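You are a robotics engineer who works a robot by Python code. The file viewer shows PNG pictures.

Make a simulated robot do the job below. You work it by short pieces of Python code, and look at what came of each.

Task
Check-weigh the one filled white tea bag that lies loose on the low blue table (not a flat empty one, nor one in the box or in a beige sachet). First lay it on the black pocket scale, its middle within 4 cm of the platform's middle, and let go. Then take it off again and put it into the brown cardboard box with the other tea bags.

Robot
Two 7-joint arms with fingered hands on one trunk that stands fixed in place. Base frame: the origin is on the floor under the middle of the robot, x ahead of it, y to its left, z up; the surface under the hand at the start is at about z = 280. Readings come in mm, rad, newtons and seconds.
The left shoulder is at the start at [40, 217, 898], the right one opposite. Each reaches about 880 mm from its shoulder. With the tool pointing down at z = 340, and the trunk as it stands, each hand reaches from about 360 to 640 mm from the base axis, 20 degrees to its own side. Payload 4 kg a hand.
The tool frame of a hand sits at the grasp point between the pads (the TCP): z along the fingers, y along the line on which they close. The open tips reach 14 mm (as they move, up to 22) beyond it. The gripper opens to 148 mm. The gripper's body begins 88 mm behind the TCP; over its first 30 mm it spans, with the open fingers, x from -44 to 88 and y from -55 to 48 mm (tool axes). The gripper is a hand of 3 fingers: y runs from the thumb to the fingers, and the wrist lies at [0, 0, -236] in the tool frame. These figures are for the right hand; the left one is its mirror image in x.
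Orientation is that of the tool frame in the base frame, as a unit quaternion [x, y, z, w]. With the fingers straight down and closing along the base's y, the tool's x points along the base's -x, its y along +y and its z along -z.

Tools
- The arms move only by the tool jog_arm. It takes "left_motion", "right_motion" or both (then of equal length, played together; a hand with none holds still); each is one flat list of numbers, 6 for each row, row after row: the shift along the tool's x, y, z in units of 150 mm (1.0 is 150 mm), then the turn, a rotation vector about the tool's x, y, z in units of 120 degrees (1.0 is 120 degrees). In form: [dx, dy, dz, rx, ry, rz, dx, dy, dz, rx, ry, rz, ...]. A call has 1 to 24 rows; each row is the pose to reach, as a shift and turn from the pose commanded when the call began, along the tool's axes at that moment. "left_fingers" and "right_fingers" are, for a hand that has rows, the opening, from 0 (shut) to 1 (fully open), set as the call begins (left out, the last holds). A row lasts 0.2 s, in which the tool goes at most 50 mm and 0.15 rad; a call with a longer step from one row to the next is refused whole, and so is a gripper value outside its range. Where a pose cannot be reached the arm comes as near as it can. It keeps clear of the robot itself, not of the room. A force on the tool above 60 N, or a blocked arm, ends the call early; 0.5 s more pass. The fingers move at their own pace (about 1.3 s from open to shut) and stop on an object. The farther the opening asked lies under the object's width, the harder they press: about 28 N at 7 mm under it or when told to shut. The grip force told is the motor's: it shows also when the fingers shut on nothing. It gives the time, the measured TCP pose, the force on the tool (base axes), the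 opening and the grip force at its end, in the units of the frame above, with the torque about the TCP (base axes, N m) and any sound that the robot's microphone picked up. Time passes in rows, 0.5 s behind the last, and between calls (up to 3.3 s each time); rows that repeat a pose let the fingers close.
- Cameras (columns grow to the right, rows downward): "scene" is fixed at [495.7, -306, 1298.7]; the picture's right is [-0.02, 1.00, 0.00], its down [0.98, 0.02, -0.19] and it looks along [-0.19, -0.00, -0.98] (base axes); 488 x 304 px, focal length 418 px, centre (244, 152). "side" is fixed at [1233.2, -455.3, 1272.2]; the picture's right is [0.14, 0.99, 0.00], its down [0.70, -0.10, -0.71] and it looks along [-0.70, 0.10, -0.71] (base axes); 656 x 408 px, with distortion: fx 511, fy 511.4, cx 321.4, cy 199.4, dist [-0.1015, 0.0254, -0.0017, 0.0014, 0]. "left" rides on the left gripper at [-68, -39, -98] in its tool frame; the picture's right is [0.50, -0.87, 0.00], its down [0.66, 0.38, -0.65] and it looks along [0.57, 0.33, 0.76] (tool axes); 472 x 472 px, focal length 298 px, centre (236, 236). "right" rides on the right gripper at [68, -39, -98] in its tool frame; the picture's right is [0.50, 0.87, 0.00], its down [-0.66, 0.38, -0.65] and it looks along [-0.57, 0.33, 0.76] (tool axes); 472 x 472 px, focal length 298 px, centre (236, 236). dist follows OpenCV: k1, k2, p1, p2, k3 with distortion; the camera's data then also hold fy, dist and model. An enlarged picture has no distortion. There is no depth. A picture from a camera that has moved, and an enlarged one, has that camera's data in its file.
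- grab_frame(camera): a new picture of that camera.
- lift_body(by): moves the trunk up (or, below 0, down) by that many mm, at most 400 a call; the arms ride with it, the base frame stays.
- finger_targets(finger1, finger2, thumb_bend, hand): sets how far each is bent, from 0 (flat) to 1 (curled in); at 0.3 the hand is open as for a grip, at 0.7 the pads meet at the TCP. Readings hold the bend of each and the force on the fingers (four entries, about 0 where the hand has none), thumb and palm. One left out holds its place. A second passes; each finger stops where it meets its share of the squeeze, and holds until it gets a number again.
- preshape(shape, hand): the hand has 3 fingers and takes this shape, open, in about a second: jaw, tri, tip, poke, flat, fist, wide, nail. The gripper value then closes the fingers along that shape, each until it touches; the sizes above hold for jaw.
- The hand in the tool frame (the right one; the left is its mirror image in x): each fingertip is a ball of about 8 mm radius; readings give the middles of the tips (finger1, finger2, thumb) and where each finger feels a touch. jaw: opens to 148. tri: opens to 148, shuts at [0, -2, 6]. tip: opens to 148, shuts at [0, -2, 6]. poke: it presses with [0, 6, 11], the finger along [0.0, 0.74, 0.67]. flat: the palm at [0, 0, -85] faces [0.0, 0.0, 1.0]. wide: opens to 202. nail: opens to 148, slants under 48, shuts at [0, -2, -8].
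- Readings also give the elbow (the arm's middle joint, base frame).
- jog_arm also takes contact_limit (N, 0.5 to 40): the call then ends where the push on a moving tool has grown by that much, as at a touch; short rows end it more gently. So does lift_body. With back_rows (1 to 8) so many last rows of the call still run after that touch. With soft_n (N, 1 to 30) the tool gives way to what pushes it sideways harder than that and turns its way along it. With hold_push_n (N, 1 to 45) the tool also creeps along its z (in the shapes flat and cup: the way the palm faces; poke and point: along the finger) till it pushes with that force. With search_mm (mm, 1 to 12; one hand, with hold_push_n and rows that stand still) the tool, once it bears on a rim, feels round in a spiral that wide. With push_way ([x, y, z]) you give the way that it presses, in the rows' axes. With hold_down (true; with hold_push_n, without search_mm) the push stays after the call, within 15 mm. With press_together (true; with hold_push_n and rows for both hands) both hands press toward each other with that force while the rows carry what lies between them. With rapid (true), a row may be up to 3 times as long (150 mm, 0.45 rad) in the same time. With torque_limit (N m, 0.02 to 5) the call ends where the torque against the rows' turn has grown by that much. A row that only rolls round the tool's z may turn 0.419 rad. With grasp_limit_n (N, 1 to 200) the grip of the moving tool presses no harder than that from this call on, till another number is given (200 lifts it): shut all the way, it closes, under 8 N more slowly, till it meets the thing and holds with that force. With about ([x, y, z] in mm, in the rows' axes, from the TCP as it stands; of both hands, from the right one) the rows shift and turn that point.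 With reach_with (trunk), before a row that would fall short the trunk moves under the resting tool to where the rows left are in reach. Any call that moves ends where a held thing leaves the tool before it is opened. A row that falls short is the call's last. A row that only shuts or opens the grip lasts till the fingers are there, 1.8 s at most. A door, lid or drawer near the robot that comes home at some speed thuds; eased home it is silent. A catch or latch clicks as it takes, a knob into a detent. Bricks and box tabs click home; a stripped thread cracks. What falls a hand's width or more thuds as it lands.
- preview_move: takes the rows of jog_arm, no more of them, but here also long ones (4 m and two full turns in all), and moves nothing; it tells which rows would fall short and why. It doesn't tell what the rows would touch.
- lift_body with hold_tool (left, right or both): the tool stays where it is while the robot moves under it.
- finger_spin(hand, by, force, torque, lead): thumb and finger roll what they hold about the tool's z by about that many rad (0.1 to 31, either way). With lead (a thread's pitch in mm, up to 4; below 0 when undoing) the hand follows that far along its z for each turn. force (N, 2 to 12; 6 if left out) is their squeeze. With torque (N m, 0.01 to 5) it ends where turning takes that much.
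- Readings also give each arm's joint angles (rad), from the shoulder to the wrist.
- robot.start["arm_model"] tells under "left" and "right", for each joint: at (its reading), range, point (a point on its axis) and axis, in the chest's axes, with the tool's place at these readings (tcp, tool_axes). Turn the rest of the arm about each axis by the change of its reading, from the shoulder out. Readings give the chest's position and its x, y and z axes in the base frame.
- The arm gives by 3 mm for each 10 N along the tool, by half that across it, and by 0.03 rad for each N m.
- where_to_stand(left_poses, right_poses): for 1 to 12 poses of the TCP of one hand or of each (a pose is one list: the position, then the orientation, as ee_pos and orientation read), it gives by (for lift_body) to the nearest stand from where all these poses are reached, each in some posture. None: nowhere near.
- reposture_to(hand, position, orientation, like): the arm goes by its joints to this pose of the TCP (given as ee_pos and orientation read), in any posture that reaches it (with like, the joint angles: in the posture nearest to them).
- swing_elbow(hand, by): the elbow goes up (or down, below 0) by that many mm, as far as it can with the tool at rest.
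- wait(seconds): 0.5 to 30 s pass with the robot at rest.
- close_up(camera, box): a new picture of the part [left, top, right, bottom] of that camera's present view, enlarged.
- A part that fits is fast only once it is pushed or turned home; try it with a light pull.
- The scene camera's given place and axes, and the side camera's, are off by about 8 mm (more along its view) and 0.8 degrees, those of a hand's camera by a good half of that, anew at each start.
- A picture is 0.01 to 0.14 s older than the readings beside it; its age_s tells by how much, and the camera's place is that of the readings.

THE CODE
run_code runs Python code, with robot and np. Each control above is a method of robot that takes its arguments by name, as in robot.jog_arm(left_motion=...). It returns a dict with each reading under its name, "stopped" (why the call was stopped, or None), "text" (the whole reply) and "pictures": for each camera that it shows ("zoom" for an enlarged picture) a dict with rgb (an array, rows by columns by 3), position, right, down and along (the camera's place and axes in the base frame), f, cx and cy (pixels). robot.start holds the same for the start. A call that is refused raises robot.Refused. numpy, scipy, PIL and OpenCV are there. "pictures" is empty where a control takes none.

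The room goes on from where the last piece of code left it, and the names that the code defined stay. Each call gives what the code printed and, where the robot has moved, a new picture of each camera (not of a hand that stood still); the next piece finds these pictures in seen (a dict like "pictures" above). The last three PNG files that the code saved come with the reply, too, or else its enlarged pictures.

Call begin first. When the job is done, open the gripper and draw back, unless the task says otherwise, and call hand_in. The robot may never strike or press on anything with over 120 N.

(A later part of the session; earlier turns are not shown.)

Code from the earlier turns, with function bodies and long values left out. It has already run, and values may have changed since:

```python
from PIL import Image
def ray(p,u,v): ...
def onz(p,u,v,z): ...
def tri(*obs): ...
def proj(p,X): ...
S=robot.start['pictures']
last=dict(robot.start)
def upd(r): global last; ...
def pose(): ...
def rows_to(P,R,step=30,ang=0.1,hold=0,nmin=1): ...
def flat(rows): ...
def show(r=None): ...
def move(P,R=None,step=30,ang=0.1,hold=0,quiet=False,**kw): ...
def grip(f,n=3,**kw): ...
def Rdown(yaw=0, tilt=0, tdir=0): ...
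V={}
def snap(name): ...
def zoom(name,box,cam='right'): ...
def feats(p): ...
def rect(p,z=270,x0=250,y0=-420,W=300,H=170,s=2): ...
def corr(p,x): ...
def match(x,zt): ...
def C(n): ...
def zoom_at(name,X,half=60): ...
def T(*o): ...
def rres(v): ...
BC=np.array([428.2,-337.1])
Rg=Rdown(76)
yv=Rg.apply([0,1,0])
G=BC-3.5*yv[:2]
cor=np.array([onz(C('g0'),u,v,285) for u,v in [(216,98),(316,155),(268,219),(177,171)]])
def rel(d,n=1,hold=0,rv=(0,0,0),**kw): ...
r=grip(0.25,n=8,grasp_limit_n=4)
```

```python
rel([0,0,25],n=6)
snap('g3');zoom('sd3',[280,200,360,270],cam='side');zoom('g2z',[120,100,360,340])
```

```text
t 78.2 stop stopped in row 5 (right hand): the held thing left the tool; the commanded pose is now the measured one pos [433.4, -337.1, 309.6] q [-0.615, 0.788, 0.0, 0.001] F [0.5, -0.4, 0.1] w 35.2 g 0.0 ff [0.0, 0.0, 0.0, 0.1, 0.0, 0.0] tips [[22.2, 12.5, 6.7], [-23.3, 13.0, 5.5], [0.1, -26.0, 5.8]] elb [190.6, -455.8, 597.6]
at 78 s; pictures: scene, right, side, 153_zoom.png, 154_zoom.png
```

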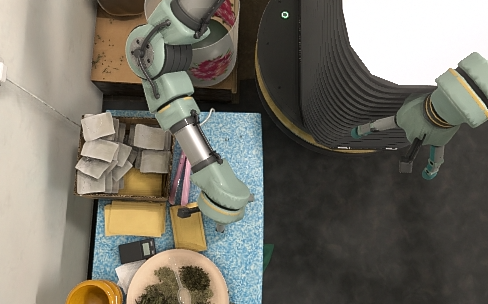

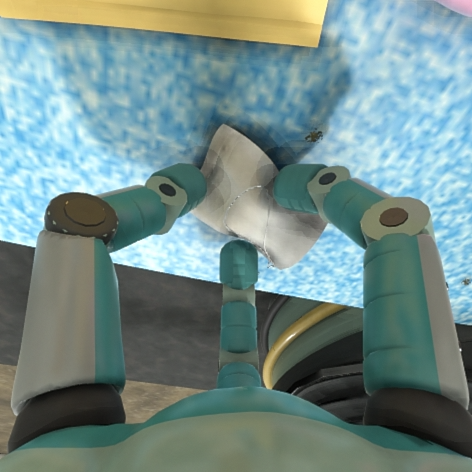

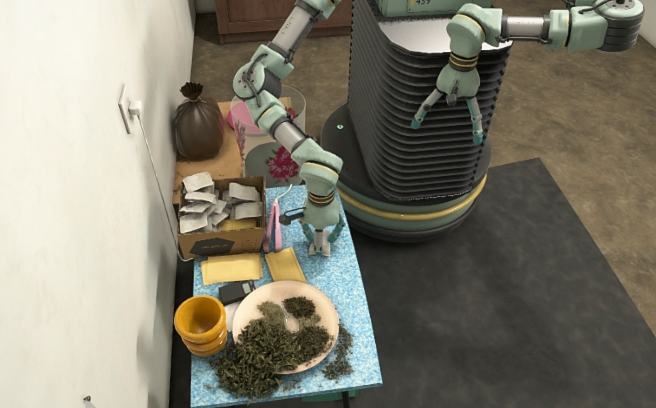

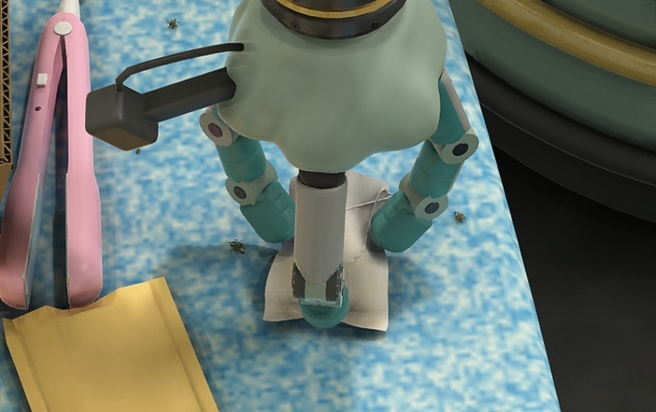

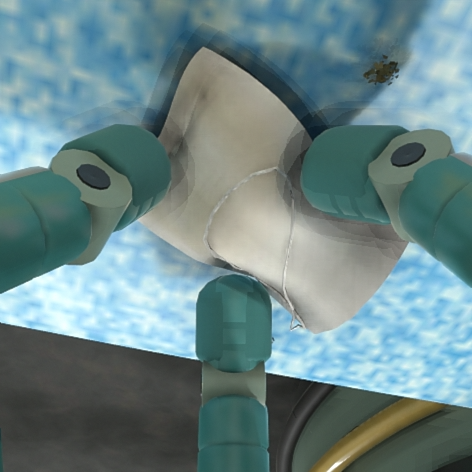

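```python
rel([0,0,-5],n=2)
grip(0.52,n=6)
rel([0,0,25],n=2)
snap('g3');zoom('sd3',[280,200,360,270],cam='side');zoom('g2z',[120,60,360,300])
```

```text
t 79.0 stop None pos [434.1, -337.9, 304.6] q [-0.615, 0.789, 0.0, 0.001] F [0.1, -0.4, 0.3] w 35.5 g 0.2 ff [0.0, 0.0, 0.0, 0.0, 0.0, 0.0] tips [[22.2, 12.5, 6.7], [-23.3, 13.0, 5.5], [0.1, -26.0, 5.8]] elb [188.4, -448.8, 598.3]
t 80.9 stop None pos [434.1, -337.8, 304.6] q [-0.615, 0.789, 0.0, 0.001] F [-0.5, 0.3, 0.4] w 76.3 g 0.2 ff [0.0, 0.0, 0.1, 0.0, 0.0, 0.1] tips [[40.0, 23.9, 6.1], [-39.9, 23.5, 6.4], [0.2, -47.1, 5.8]] elb [188.4, -448.8, 598.3]
t 81.9 stop None pos [434.0, -337.8, 329.3] q [-0.615, 0.789, 0.0, 0.001] F [0.7, 0.0, 0.1] w 76.3 g 0.1 ff [0.1, 0.0, 0.0, 0.0, 0.0, 0.0] tips [[40.0, 23.9, 6.1], [-39.9, 23.5, 6.4], [0.2, -47.1, 5.8]] elb [191.3, -464.1, 609.3]
at 82 s; pictures: scene, right, side, 160_zoom.png, 161_zoom.png
```

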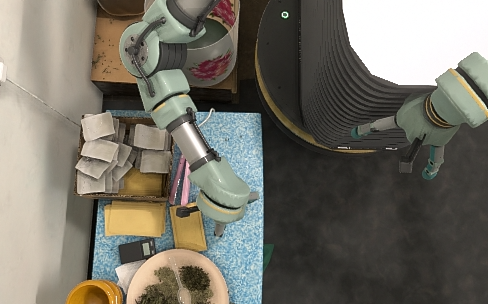

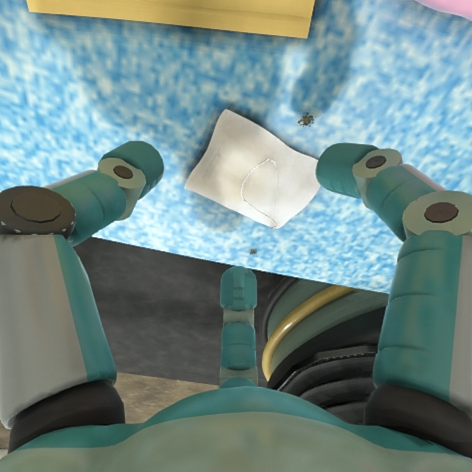

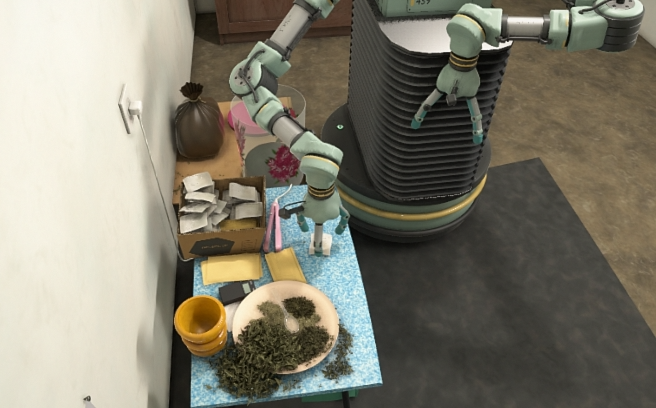

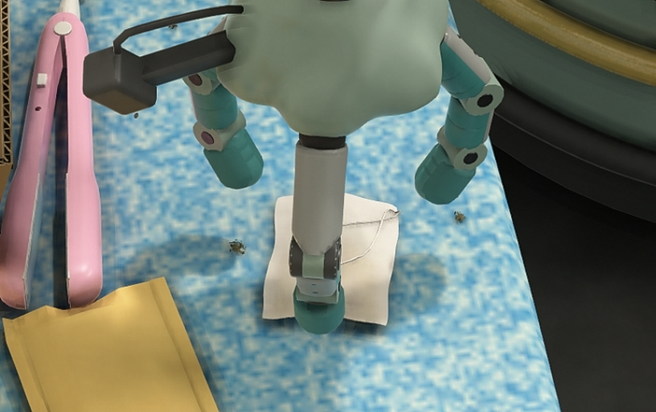

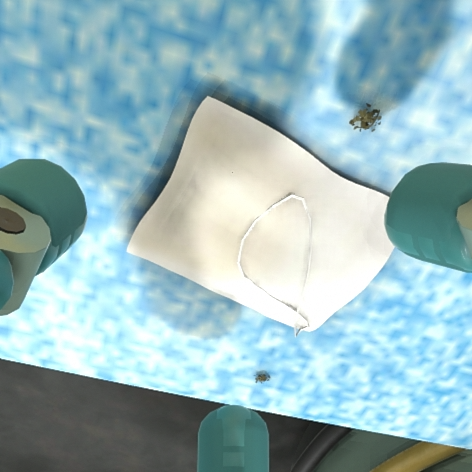

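```python
cor=np.array([onz(C('g2z'),u,v,285) for u,v in [(208,96),(406,203),(313,333),(126,249)]]);print(cor,cor.mean(0))
BC=cor.mean(0)[:2];ax=(cor[0]+cor[3]-cor[1]-cor[2])[:2];hd=np.degrees(np.arctan2(ax[1],ax[0]));print(hd)
Rg=Rdown(hd+90);yv=Rg.apply([0,1,0]);G=BC-1.0*yv[:2]
move([*G,304],Rg)
move([*G,302],Rg)
move([*G,293],Rg,step=2,contact_limit=2)
```

```text
[[ 449.54 -368.55  285.  ]
 [ 387.59 -355.6   285.  ]
 [ 395.58 -303.31  285.  ]
 [ 462.08 -318.43  285.  ]] [ 423.7  -336.47  285.  ]
-12.326566111542833
t 82.8 stop None pos [425.1, -337.0, 304.4] q [-0.627, 0.779, 0.001, 0.001] F [-0.7, 0.4, 0.3] w 76.3 g 0.0 ff [0.0, 0.0, 0.0, 0.0, 0.0, 0.1] tips [[40.0, 23.9, 6.1], [-39.9, 23.5, 6.4], [0.2, -47.1, 5.8]] elb [184.4, -457.1, 597.7]
t 83.4 stop None pos [424.9, -337.8, 300.5] q [-0.628, 0.779, -0.003, 0.0] F [0.6, -0.3, 0.6] w 76.3 g 0.0 ff [0.0, 0.0, 0.1, 0.1, 0.0, 0.0] tips [[40.0, 23.9, 6.1], [-39.9, 23.5, 6.4], [0.2, -47.1, 5.8]] elb [186.7, -456.8, 597.0]
t 85.1 stop stopped in row 4 (right hand): the force on the tool changed by as much as was asked; the commanded pose now lies on the row's line, as far along as the tool got pos [424.3, -334.5, 296.0] q [-0.626, 0.78, 0.003, -0.001] F [0.2, -0.1, -0.1] w 76.7 g 0.0 ff [0.0, 0.1, 0.1, 0.0, 0.0, 0.0] tips [[40.0, 23.9, 6.1], [-39.9, 23.5, 6.4], [0.2, -47.1, 5.8]] elb [185.6, -453.7, 596.9]
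at 85 s; pictures: scene, right, side
```

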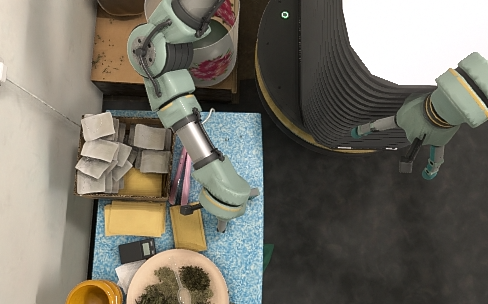

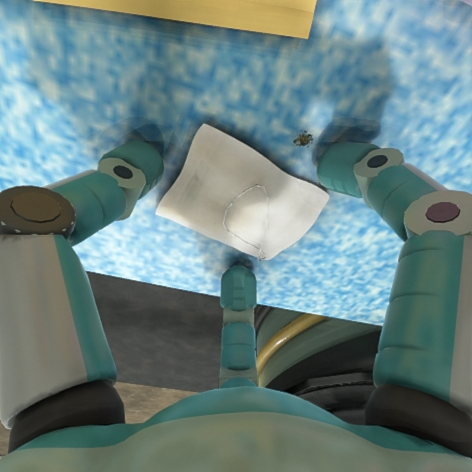

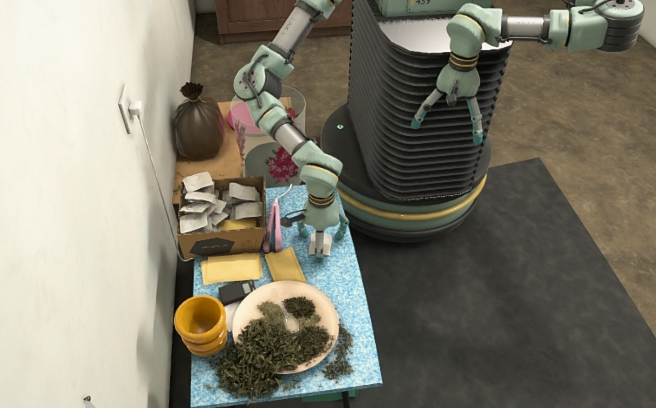

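```python
rel([0,-1,0],n=1)
r=grip(0.1,n=10,grasp_limit_n=4)
print([l for l in r['text'].split('\n') if l.startswith('right')])
snap('g2');zoom('sd3',[280,200,360,270],cam='side');zoom('g2z',[150,110,330,290])
```

```text
t 85.6 stop None pos [423.8, -337.3, 296.7] q [-0.627, 0.779, 0.003, -0.001] F [0.1, 0.7, 1.1] w 76.8 g 0.1 ff [1.3, 0.0, 0.0, 0.0, 0.0, 0.1] tips [[40.0, 23.9, 6.1], [-39.9, 23.5, 6.4], [0.2, -47.1, 5.8]] elb [183.1, -456.1, 594.9]
t 87.9 stop None pos [423.6, -337.5, 296.3] q [-0.627, 0.779, 0.003, -0.001] F [0.6, -0.1, 0.7] w 12.1 g 1.1 ff [0.0, 0.1, 0.0, 0.0, 0.5, 0.0] tips [[11.0, 7.1, 5.8], [-11.0, 5.8, 4.8], [0.0, -12.7, 5.8]] elb [183.1, -456.1, 594.9]
['right_ee_pos: [423.6, -337.5, 296.3]', 'right_orientation: [-0.627, 0.779, 0.003, -0.001]', 'right_ft_force: [0.6, -0.1, 0.7]', 'right_mean force: [0.19, -0.26, 1.37]', 'right_moment: [-0.02, -0.02, 0.01]', 'right_width: 12.1', 'right_grasp_force: 1.1', 'right_shape: jaw', 'right_bend: [0.68, 0.68, 0.67]', 'right_finger forces: [0.0, 0.1, 0.0, 0.0, 0.5, 0.0]', 'right_fingertips: [[11.0, 7.1, 5.8], [-11.0, 5.8, 4.8], [0.0, -12.7, 5.8]]', 'right_touch: [-, -, [1.8, -13.9, 15.2]]', 'right_joint angles: [0.469, 0.766, -0.826, 1.527, 1.388, -1.681, -1.887]', 'right_elbow: [183.1, -456.1, 594.9]', "right joints allow a turn about the tool's z of: [5.411, -1.047]"]
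at 88 s; pictures: scene, right, side, 170_zoom.png, 171_zoom.png
```

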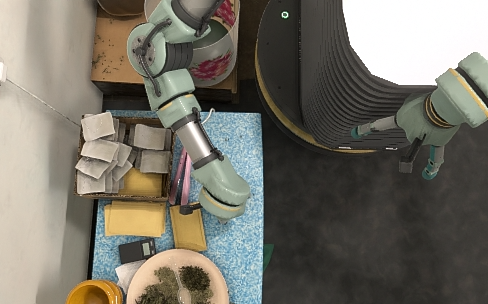

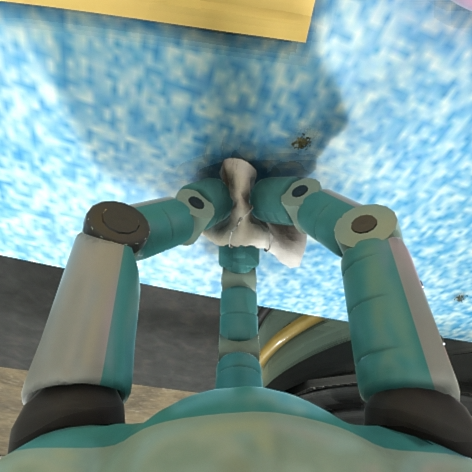

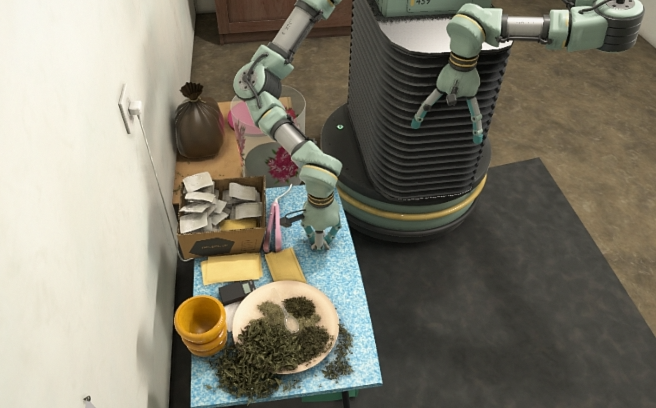

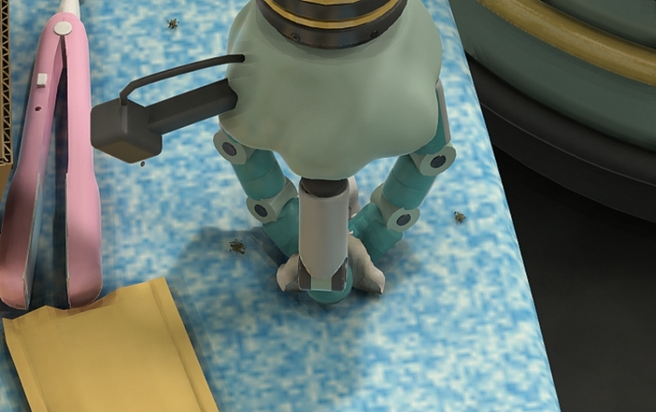

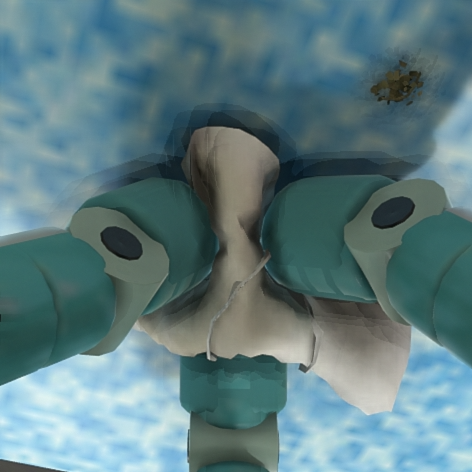

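```python
r=rel([0,0,32],n=8)
print([l for l in r['text'].split('\n') if l.startswith('right')])
snap('g2');zoom('sd3',[280,190,360,260],cam='side');zoom('g2z',[150,110,330,290])
```

```text
t 90.3 stop None pos [422.7, -334.8, 326.9] q [-0.627, 0.779, 0.003, -0.001] F [-0.4, -0.2, 0.0] w 13.0 g 0.8 ff [0.0, 0.0, 0.0, 0.0, 0.0, 0.0] tips [[11.7, 6.4, 4.6], [-12.4, 7.2, 5.0], [0.0, -12.7, 5.8]] elb [184.0, -466.1, 610.9]
['right_ee_pos: [422.7, -334.8, 326.9]', 'right_orientation: [-0.627, 0.779, 0.003, -0.001]', 'right_ft_force: [-0.4, -0.2, 0.0]', 'right_moment: [0.02, 0.02, 0.01]', 'right_width: 13.0', 'right_grasp_force: 0.8', 'right_shape: jaw', 'right_bend: [0.67, 0.67, 0.67]', 'right_finger forces: [0.0, 0.0, 0.0, 0.0, 0.0, 0.0]', 'right_fingertips: [[11.7, 6.4, 4.6], [-12.4, 7.2, 5.0], [0.0, -12.7, 5.8]]', 'right_joint angles: [0.501, 0.813, -0.836, 1.627, 1.464, -1.761, -1.798]', 'right_elbow: [184.0, -466.1, 610.9]', "right joints allow a turn about the tool's z of: [4.887, -1.222]"]
at 90 s; pictures: scene, right, side, 175_zoom.png, 176_zoom.png
```

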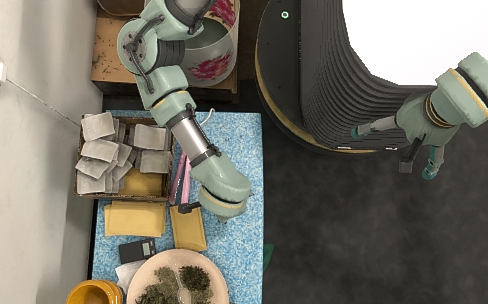

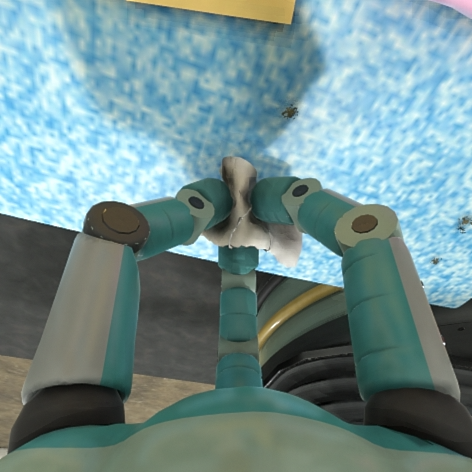

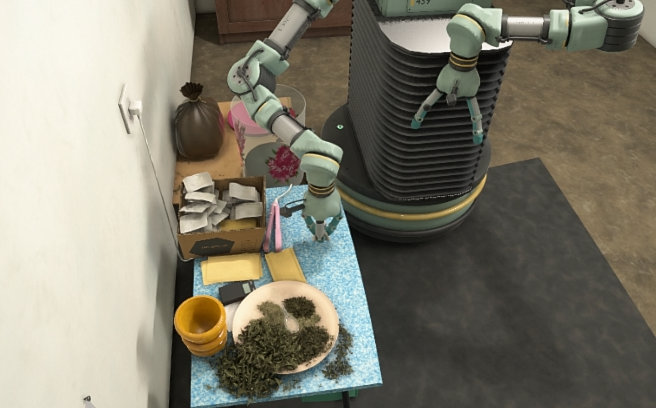

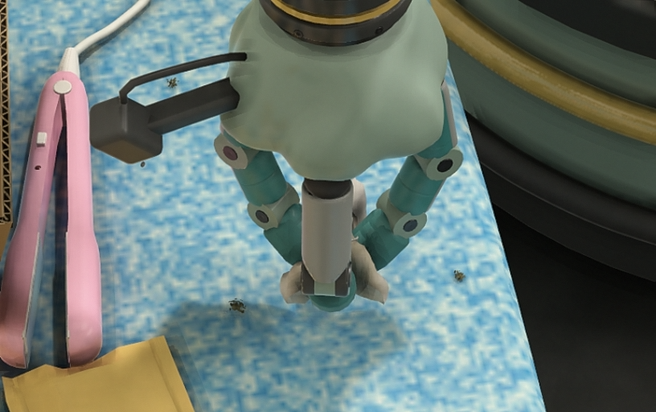

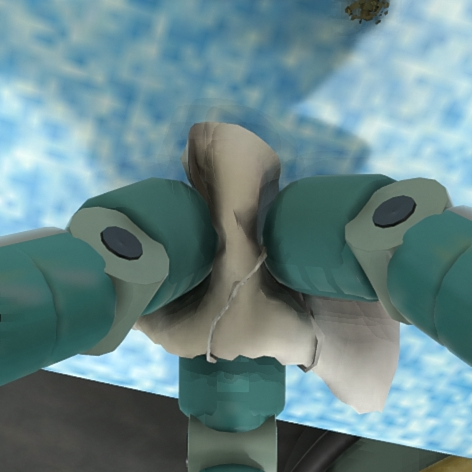

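```python
r=move([430,-340,395],Rg,step=15)
assert not r['stopped']
Rs=Rdown(-15,6.5,-35)
r=move([510,-480,400],Rs,step=12,ang=0.09)
assert not r['stopped']
PS=np.array([539.5,-561.0])
r=move([*PS,385],Rs,step=12)
assert not r['stopped']
r=move([*PS,355],Rs,step=10)
rows=rows_to([*PS,317],Rs,step=10);print(robot.preview_move(right_motion=flat(rows))['text'])
snap('p0');zoom('sd4',[190,230,290,320],cam='side');zoom('g2z',[130,70,350,290])
```

```text
t 91.8 stop None pos [429.1, -339.9, 394.5] q [-0.627, 0.779, 0.001, -0.001] F [0.6, 0.1, -0.4] w 13.0 g 0.5 ff [0.1, 0.1, 0.1, 0.1, 0.0, 0.0] tips [[11.7, 6.4, 4.6], [-12.4, 7.2, 5.0], [0.0, -12.7, 5.8]] elb [198.3, -486.7, 642.1]
t 96.0 stop None pos [511.1, -481.6, 401.4] q [0.129, 0.99, -0.026, 0.055] F [0.5, -0.1, -0.2] w 13.0 g 0.6 ff [0.0, 0.0, 0.0, 0.0, 0.0, 0.0] tips [[11.7, 6.4, 4.6], [-12.4, 7.2, 5.0], [0.0, -12.7, 5.8]] elb [215.9, -486.3, 658.8]
t 98.7 stop None pos [537.7, -560.2, 385.6] q [0.131, 0.99, -0.027, 0.051] F [0.2, 0.5, -0.2] w 13.0 g 1.0 ff [0.0, 0.0, 0.0, 0.1, 0.0, 0.1] tips [[11.7, 6.4, 4.6], [-12.4, 7.2, 5.0], [0.0, -12.7, 5.8]] elb [261.6, -459.3, 673.7]
t 100.2 stop None pos [540.1, -561.4, 354.8] q [0.131, 0.99, -0.028, 0.051] F [0.1, 0.6, -0.9] w 13.0 g 0.7 ff [0.0, 0.0, 0.1, 0.1, 0.0, 0.1] tips [[11.7, 6.4, 4.6], [-12.4, 7.2, 5.0], [0.0, -12.7, 5.8]] elb [273.4, -444.4, 668.0]
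right hand would fall short: row 4 (row 4: the arm is stretched; short by 5.0 mm and 0.0 rad; no clear posture reaches the last pose from here; it does with the tool turned by [-0.14, -0.506, 0.017] rad about the base axes; with reach_with the robot looks for a place from which the rows are in reach)
right fingertips at the last pose, as now bent (base frame): [[531.0, -552.0, 310.0], [554.0, -558.0, 313.0], [537.0, -574.0, 311.0]]
at 102 s; pictures: scene, right, side, 184_zoom.png, 185_zoom.png
```

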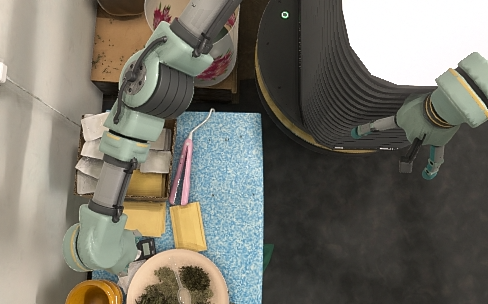

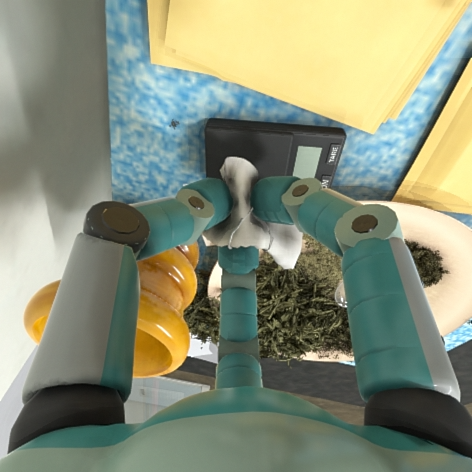

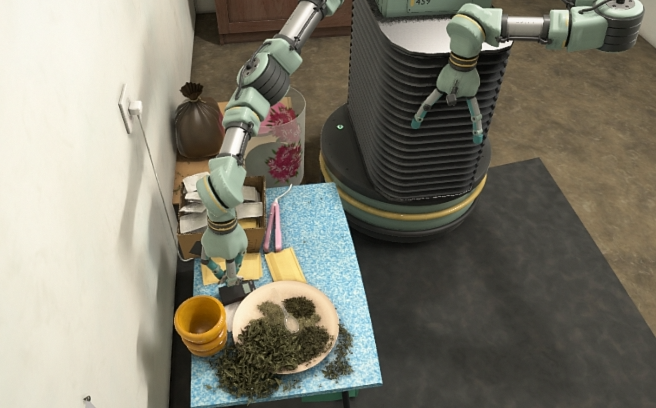

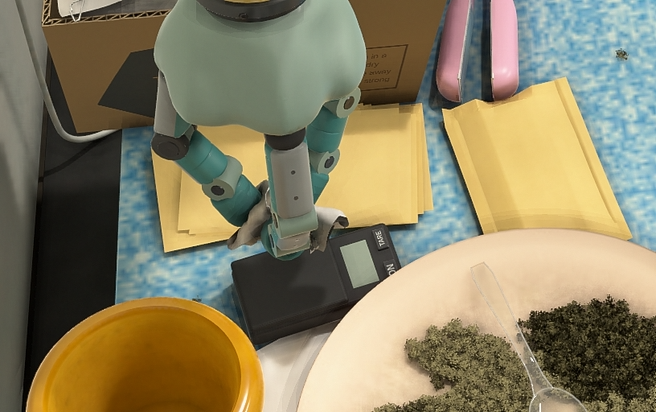

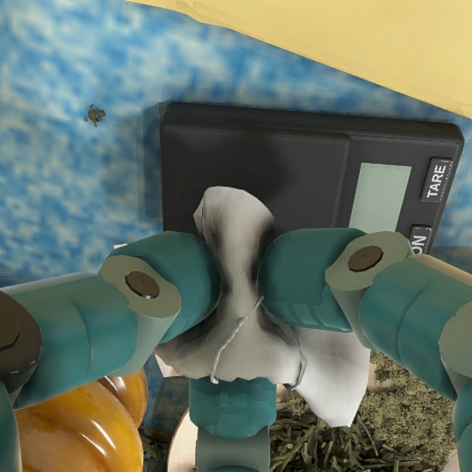

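```python
print([onz(C('g2z'),u,v,303.5) for u,v in [(163,124),(349,141)]],[onz(C('g2z'),u,v,300.7) for u,v in [(361,163),(410,166)]])
Rs=Rdown(-15,8.5,-33)
PS=np.array([540.0,-560.0])
print(robot.preview_move(right_motion=flat(rows_to([*PS,316],Rs,step=10)))['text'])
r=move([*PS,334],Rs,step=6)
print(last['right_joint angles'],last['chest position'])
snap('p0');zoom('sd4',[200,250,280,320],cam='side');zoom('g2z',[130,90,350,310])
```

```text
[array([ 528.26, -588.76,  303.5 ]), array([ 518.84, -542.76,  303.5 ])] [array([ 524.75, -536.87,  300.7 ]), array([ 521.79, -524.54,  300.7 ])]
every row is in reach
right fingertips at the last pose, as now bent (base frame): [[531.0, -551.0, 309.0], [554.0, -557.0, 312.0], [538.0, -573.0, 310.0]]
t 107.4 stop None pos [540.3, -559.0, 332.7] q [0.131, 0.989, -0.032, 0.065] F [0.1, 0.6, 0.8] w 13.0 g 0.8 ff [0.1, 0.0, 0.0, 0.1, 0.0, 0.0] tips [[11.7, 6.4, 4.6], [-12.4, 7.2, 5.0], [0.0, -12.7, 5.8]] elb [275.5, -430.0, 656.1]
[0.85, 0.691, -0.695, 0.529, 1.335, -1.361, -1.227] [-5.3, -1.2, 833.5]
at 109 s; pictures: scene, right, side, 190_zoom.png, 191_zoom.png
```

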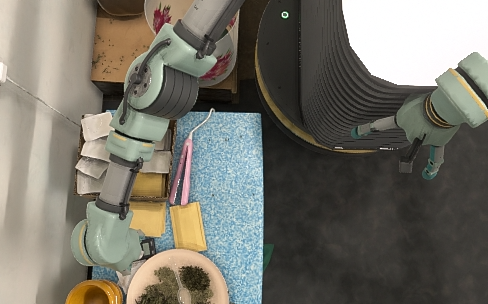

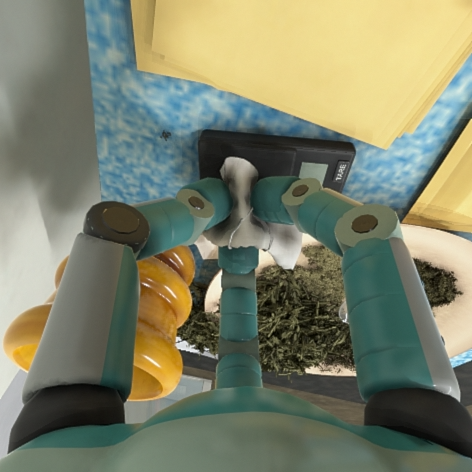

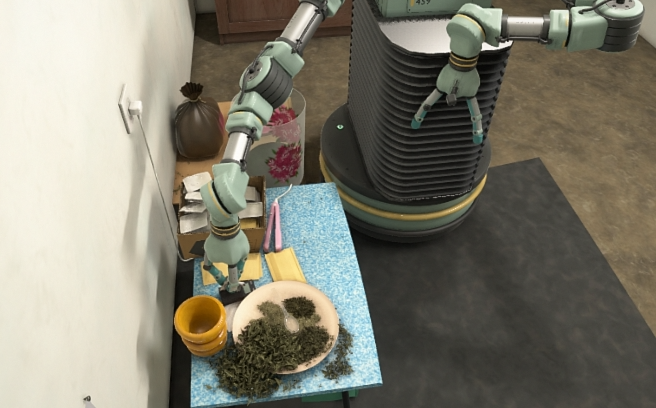

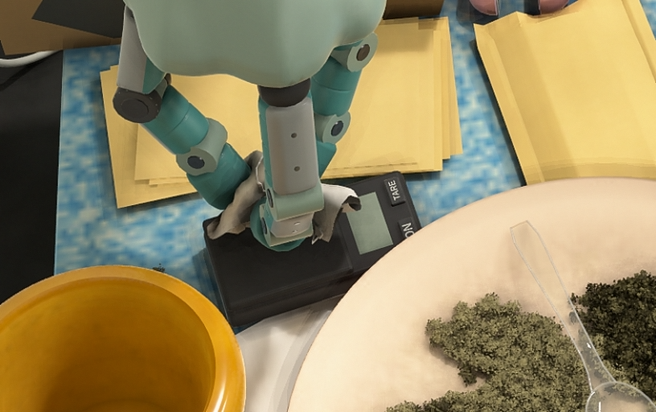

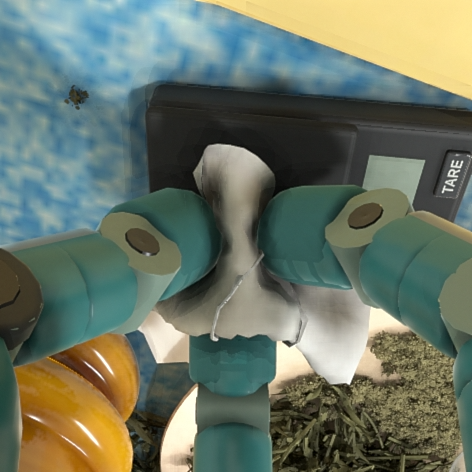

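```python
r=rel([0,-1.5,-16],n=8,contact_limit=1.5)
snap('p0');zoom('sd4',[200,250,280,320],cam='side');zoom('g2z',[130,90,350,310])
```

```text
t 116.0 stop None pos [540.8, -560.5, 318.1] q [0.131, 0.989, -0.032, 0.065] F [-0.4, -0.1, 0.0] w 13.0 g 0.9 ff [0.0, 0.0, 0.0, 0.1, 0.0, 0.1] tips [[11.7, 6.4, 4.6], [-12.4, 7.2, 5.0], [0.0, -12.7, 5.8]] elb [298.4, -412.6, 662.8]
at 117 s; pictures: scene, right, side, 195_zoom.png, 196_zoom.png
```

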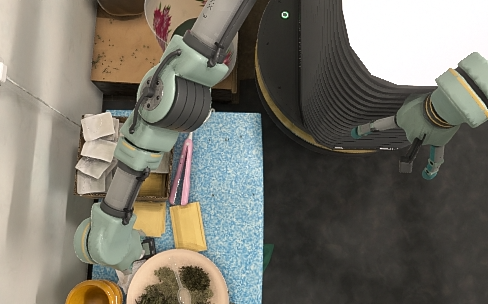

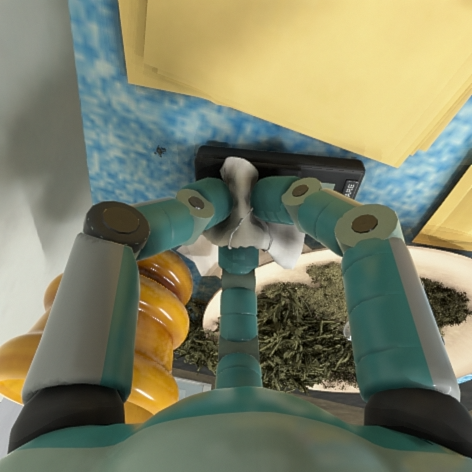

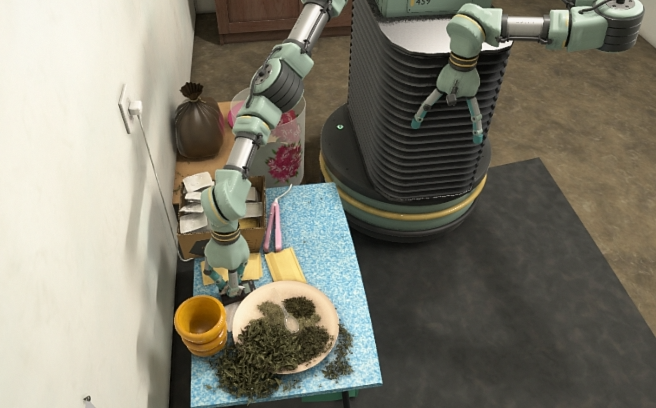

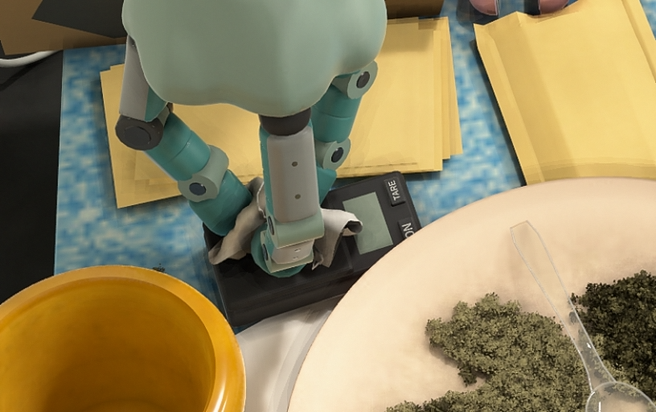

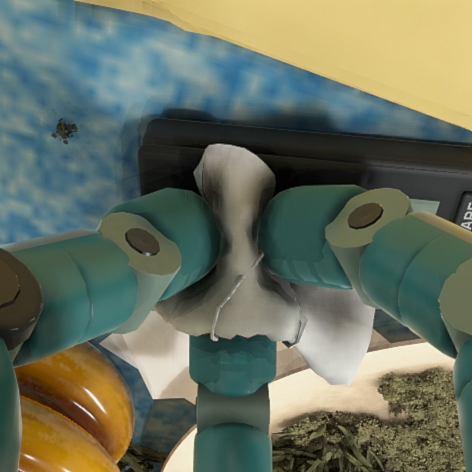

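```python
print(last['right_joint angles'])
r=rel([0,0,-4],n=4,contact_limit=1.5)
print([l for l in r['text'].split('\n') if not l.startswith('left')])
snap('p0');zoom('sd4',[200,250,280,320],cam='side');zoom('g2z',[130,90,350,310])
```

```text
[0.909, 0.62, -0.696, 0.311, 1.309, -1.255, -1.382]
t 122.7 stop None pos [541.3, -559.7, 315.0] q [0.133, 0.989, -0.032, 0.064] F [-0.4, 0.1, 0.3] w 13.0 g 0.0 ff [0.1, 0.0, 0.0, 0.1, 0.0, 0.0] tips [[11.7, 6.4, 4.6], [-12.4, 7.2, 5.0], [0.0, -12.7, 5.8]] elb [296.0, -410.8, 661.4]
['time_s: 122.7', 'right_ee_pos: [541.3, -559.7, 315.0]', 'right_orientation: [0.133, 0.989, -0.032, 0.064]', 'right_ft_force: [-0.4, 0.1, 0.3]', 'right_moment: [0.01, 0.0, 0.01]', 'right_width: 13.0', 'right_grasp_force: 0.0', 'right_shape: jaw', 'right_bend: [0.67, 0.67, 0.67]', 'right_finger forces: [0.1, 0.0, 0.0, 0.1, 0.0, 0.0]', 'right_fingertips: [[11.7, 6.4, 4.6], [-12.4, 7.2, 5.0], [0.0, -12.7, 5.8]]', 'right_joint angles: [0.904, 0.618, -0.696, 0.312, 1.306, -1.248, -1.381]', 'right_elbow: [296.0, -410.8, 661.4]', "right joints allow a turn about the tool's z of: [4.538, -1.571]", 'trunk travel left (down, up): [-3.0, 502.0]', 'chest position: [-5.3, -1.2, 833.4]', 'chest axes: [[1.0, 0.0, 0.0072], [0.0, 1.0, 0.0012], [-0.0072, -0.0012, 1.0]]']
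at 124 s; pictures: scene, right, side, 200_zoom.png, 201_zoom.png
```

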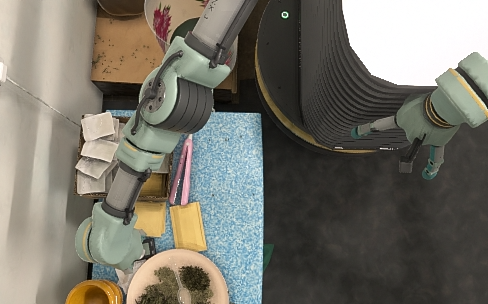

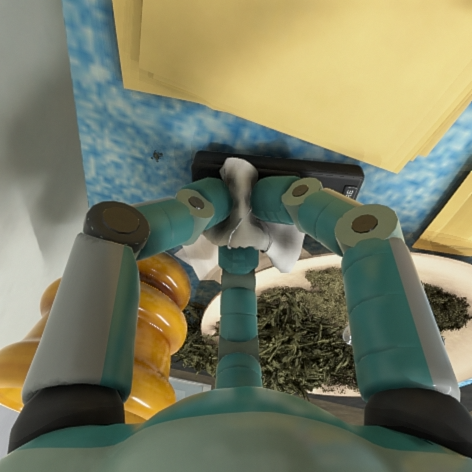

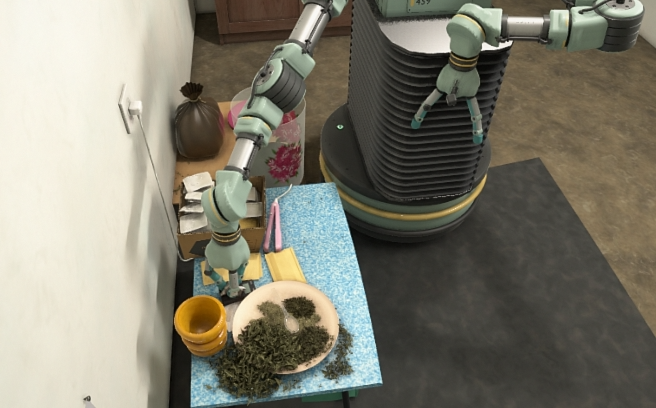

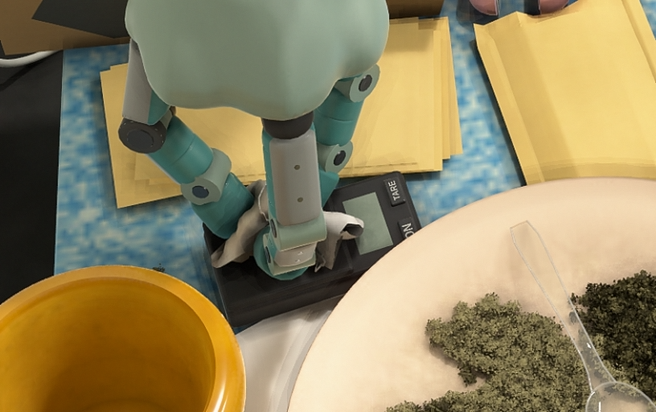

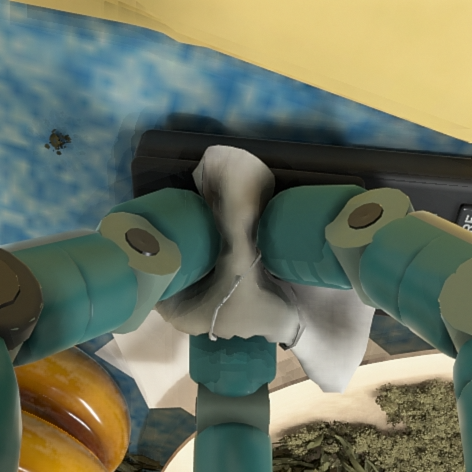

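```python
ims=[]
for f in (0.15,0.2,0.25,0.3):
    r=grip(f,n=2)
    ims.append(zoom('t',[130,90,350,310])['rgb'])
    if np.linalg.norm(r['right_ft_force'])>3: break
while len(ims)<4: ims.append(ims[-1]*0)
zoom('sd4',[200,250,280,320],cam='side')
Image.fromarray(np.vstack([np.hstack(ims[:2]),np.hstack(ims[2:])]).astype(np.uint8)).save('a.png')
Image.fromarray(V['sd4']['rgb'].astype(np.uint8)).save('b.png')
```

```text
t 124.8 stop None pos [541.6, -560.2, 315.1] q [0.132, 0.989, -0.032, 0.064] F [0.0, -0.4, 2.1] w 21.9 g 0.2 ff [1.8, 0.1, 0.1, 0.0, 0.0, 0.0] tips [[16.5, 8.8, 5.0], [-15.1, 9.5, 6.4], [0.4, -18.9, 6.3]] elb [301.6, -410.8, 662.8]
t 125.8 stop None pos [540.5, -560.4, 315.4] q [0.132, 0.989, -0.032, 0.064] F [0.4, -0.3, 3.4] w 30.4 g 0.1 ff [3.0, 0.1, 0.1, 0.0, 0.1, 0.0] tips [[20.0, 11.7, 4.4], [-20.4, 12.0, 6.2], [-0.1, -22.9, 5.6]] elb [301.6, -410.8, 662.8]
at 126 s; pictures: scene, right, side, a.png, b.png
```

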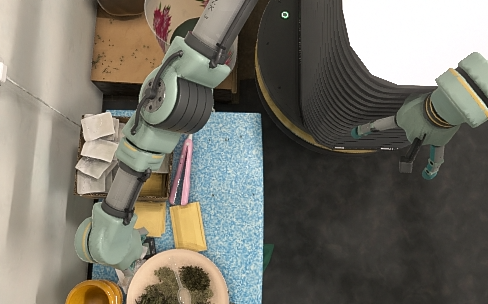

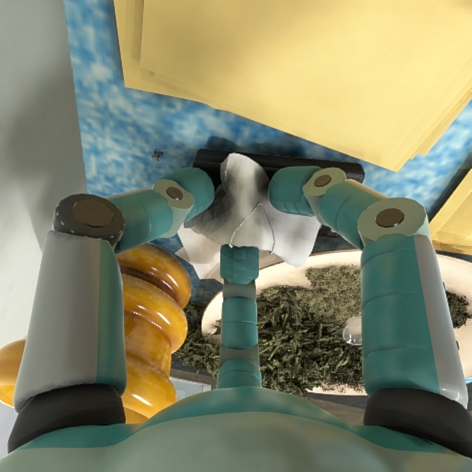

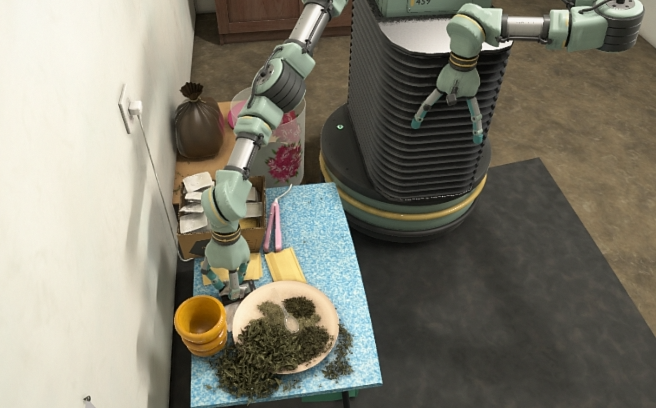

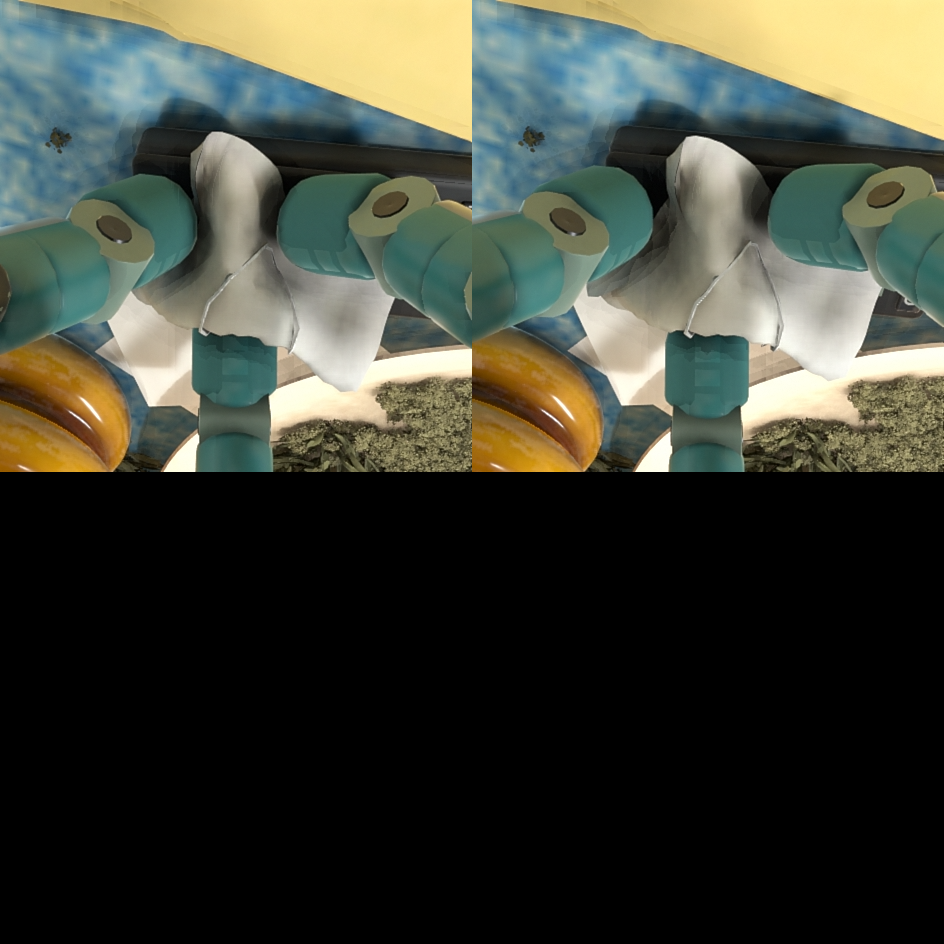

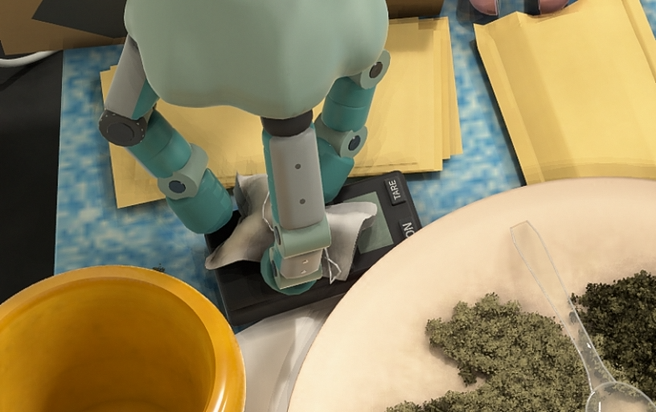

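```python
rel([0,0,3],n=2)
ims=[]
for f in (0.26,0.32,0.39,0.46):
    r=grip(f,n=2)
    ims.append(zoom('t',[130,90,350,310])['rgb'])
    if np.linalg.norm(r['right_ft_force'])>2.5: break
while len(ims)<4: ims.append(ims[-1]*0)
zoom('sd4',[200,250,280,320],cam='side')
Image.fromarray(np.vstack([np.hstack(ims[:2]),np.hstack(ims[2:])]).astype(np.uint8)).save('a.png')
Image.fromarray(V['sd4']['rgb'].astype(np.uint8)).save('b.png')
```

```text
t 126.8 stop None pos [540.9, -560.2, 317.0] q [0.132, 0.989, -0.032, 0.064] F [-0.5, 0.0, 0.1] w 29.5 g 0.1 ff [0.2, 0.1, 0.1, 0.0, 0.1, 0.0] tips [[22.5, 13.2, 7.6], [-20.4, 12.0, 6.2], [-0.1, -22.9, 5.6]] elb [293.9, -413.5, 658.4]
t 127.8 stop None pos [541.2, -560.2, 317.1] q [0.132, 0.989, -0.032, 0.064] F [-0.2, -0.3, 0.3] w 38.3 g 0.1 ff [0.0, 0.1, 0.0, 0.1, 0.0, 0.0] tips [[22.7, 13.5, 6.2], [-23.0, 13.6, 6.1], [-0.1, -26.3, 6.1]] elb [293.9, -413.5, 658.4]
t 128.6 stop None pos [541.2, -560.2, 317.1] q [0.132, 0.989, -0.032, 0.064] F [-0.3, 0.1, -0.6] w 47.1 g 0.1 ff [0.1, 0.0, 0.0, 0.0, 0.0, 0.0] tips [[26.8, 15.3, 5.8], [-25.9, 15.6, 6.2], [-0.2, -32.1, 6.0]] elb [293.9, -413.5, 658.4]
t 129.4 stop None pos [541.2, -560.2, 317.1] q [0.132, 0.989, -0.032, 0.064] F [-0.6, 0.6, -0.5] w 57.6 g 0.1 ff [0.0, 0.1, 0.0, 0.0, 0.0, 0.0] tips [[31.4, 17.6, 5.6], [-31.9, 18.7, 5.8], [0.3, -37.4, 5.8]] elb [293.9, -413.5, 658.4]
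t 130.2 stop None pos [541.2, -560.2, 317.1] q [0.132, 0.989, -0.032, 0.064] F [0.7, -0.2, -0.1] w 67.9 g 0.1 ff [0.0, 0.1, 0.0, 0.1, 0.1, 0.1] tips [[35.5, 20.8, 5.9], [-37.1, 21.0, 5.8], [-0.2, -41.5, 5.9]] elb [293.9, -413.5, 658.4]
at 130 s; pictures: scene, right, side, a.png, b.png
```

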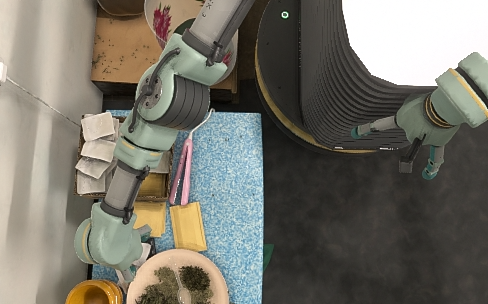

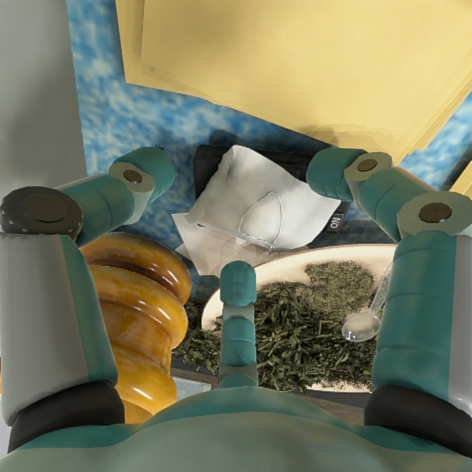

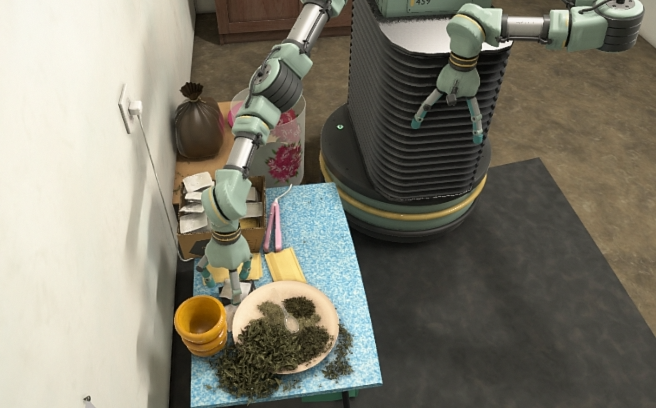

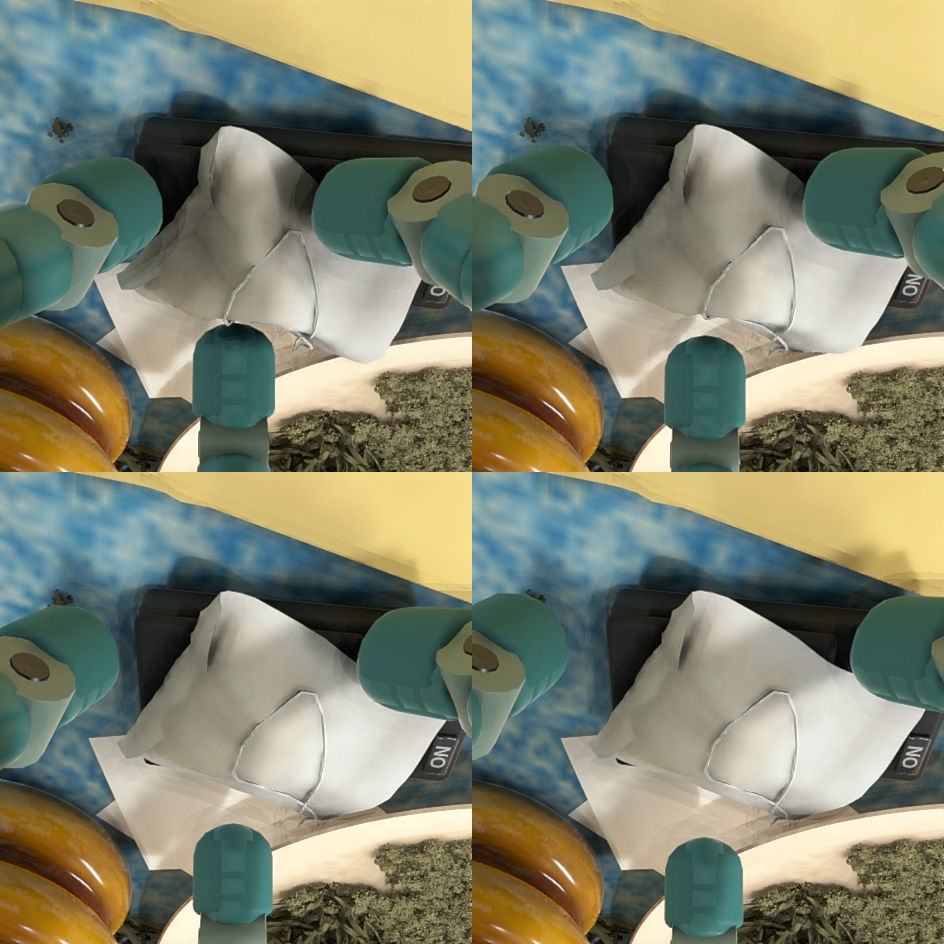

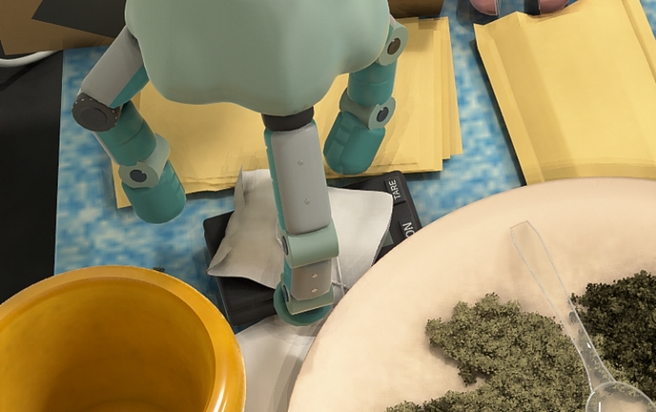

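```python
r=rel([-2,1,20],n=4)
r=rel([-10,7,50],n=4)
snap('w1');zoom_at('w1z',[543,-558,302],70)
r=rel([-30,30,30],n=3)
r=upd(robot.wait(seconds=4));show()
zoom_at('w2z',[543,-558,302],60)
zoom('sd4',[200,260,280,320],cam='side')
Image.fromarray(np.hstack([V['w1z']['rgb'],V['w2z']['rgb']]).astype(np.uint8)).save('a.png')
Image.fromarray(V['sd4']['rgb'].astype(np.uint8)).save('b.png')
```

```text
t 131.5 stop None pos [538.9, -560.3, 334.7] q [0.132, 0.989, -0.032, 0.064] F [-0.1, 0.2, -1.4] w 67.9 g 0.1 ff [0.0, 0.1, 0.1, 0.0, 0.0, 0.0] tips [[35.5, 20.8, 5.9], [-37.1, 21.0, 5.8], [-0.2, -41.5, 5.9]] elb [273.1, -437.1, 654.0]
t 133.3 stop None pos [529.6, -554.8, 385.2] q [0.132, 0.989, -0.031, 0.065] F [0.1, 0.5, 0.0] w 67.9 g 0.0 ff [0.0, 0.1, 0.1, 0.0, 0.0, 0.1] tips [[35.5, 20.8, 5.9], [-37.1, 21.0, 5.8], [-0.2, -41.5, 5.9]] elb [237.2, -475.4, 662.6]
t 134.4 stop None pos [500.4, -521.6, 417.7] q [0.13, 0.989, -0.031, 0.065] F [0.1, 0.1, 0.3] w 67.9 g 0.0 ff [0.0, 0.0, 0.0, 0.0, 0.0, 0.0] tips [[35.5, 20.8, 5.9], [-37.1, 21.0, 5.8], [-0.2, -41.5, 5.9]] elb [200.9, -506.7, 672.3]
t 138.4 stop None pos [500.6, -522.1, 417.8] q [0.131, 0.989, -0.032, 0.064] F [0.3, -0.1, 0.0] w 67.9 g 0.0 ff [0.1, 0.0, 0.0, 0.0, 0.0, 0.0] tips [[35.5, 20.8, 5.9], [-37.1, 21.0, 5.8], [-0.2, -41.5, 5.9]] elb [200.9, -506.7, 672.3]
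at 138 s; pictures: scene, right, side, a.png, b.png
```

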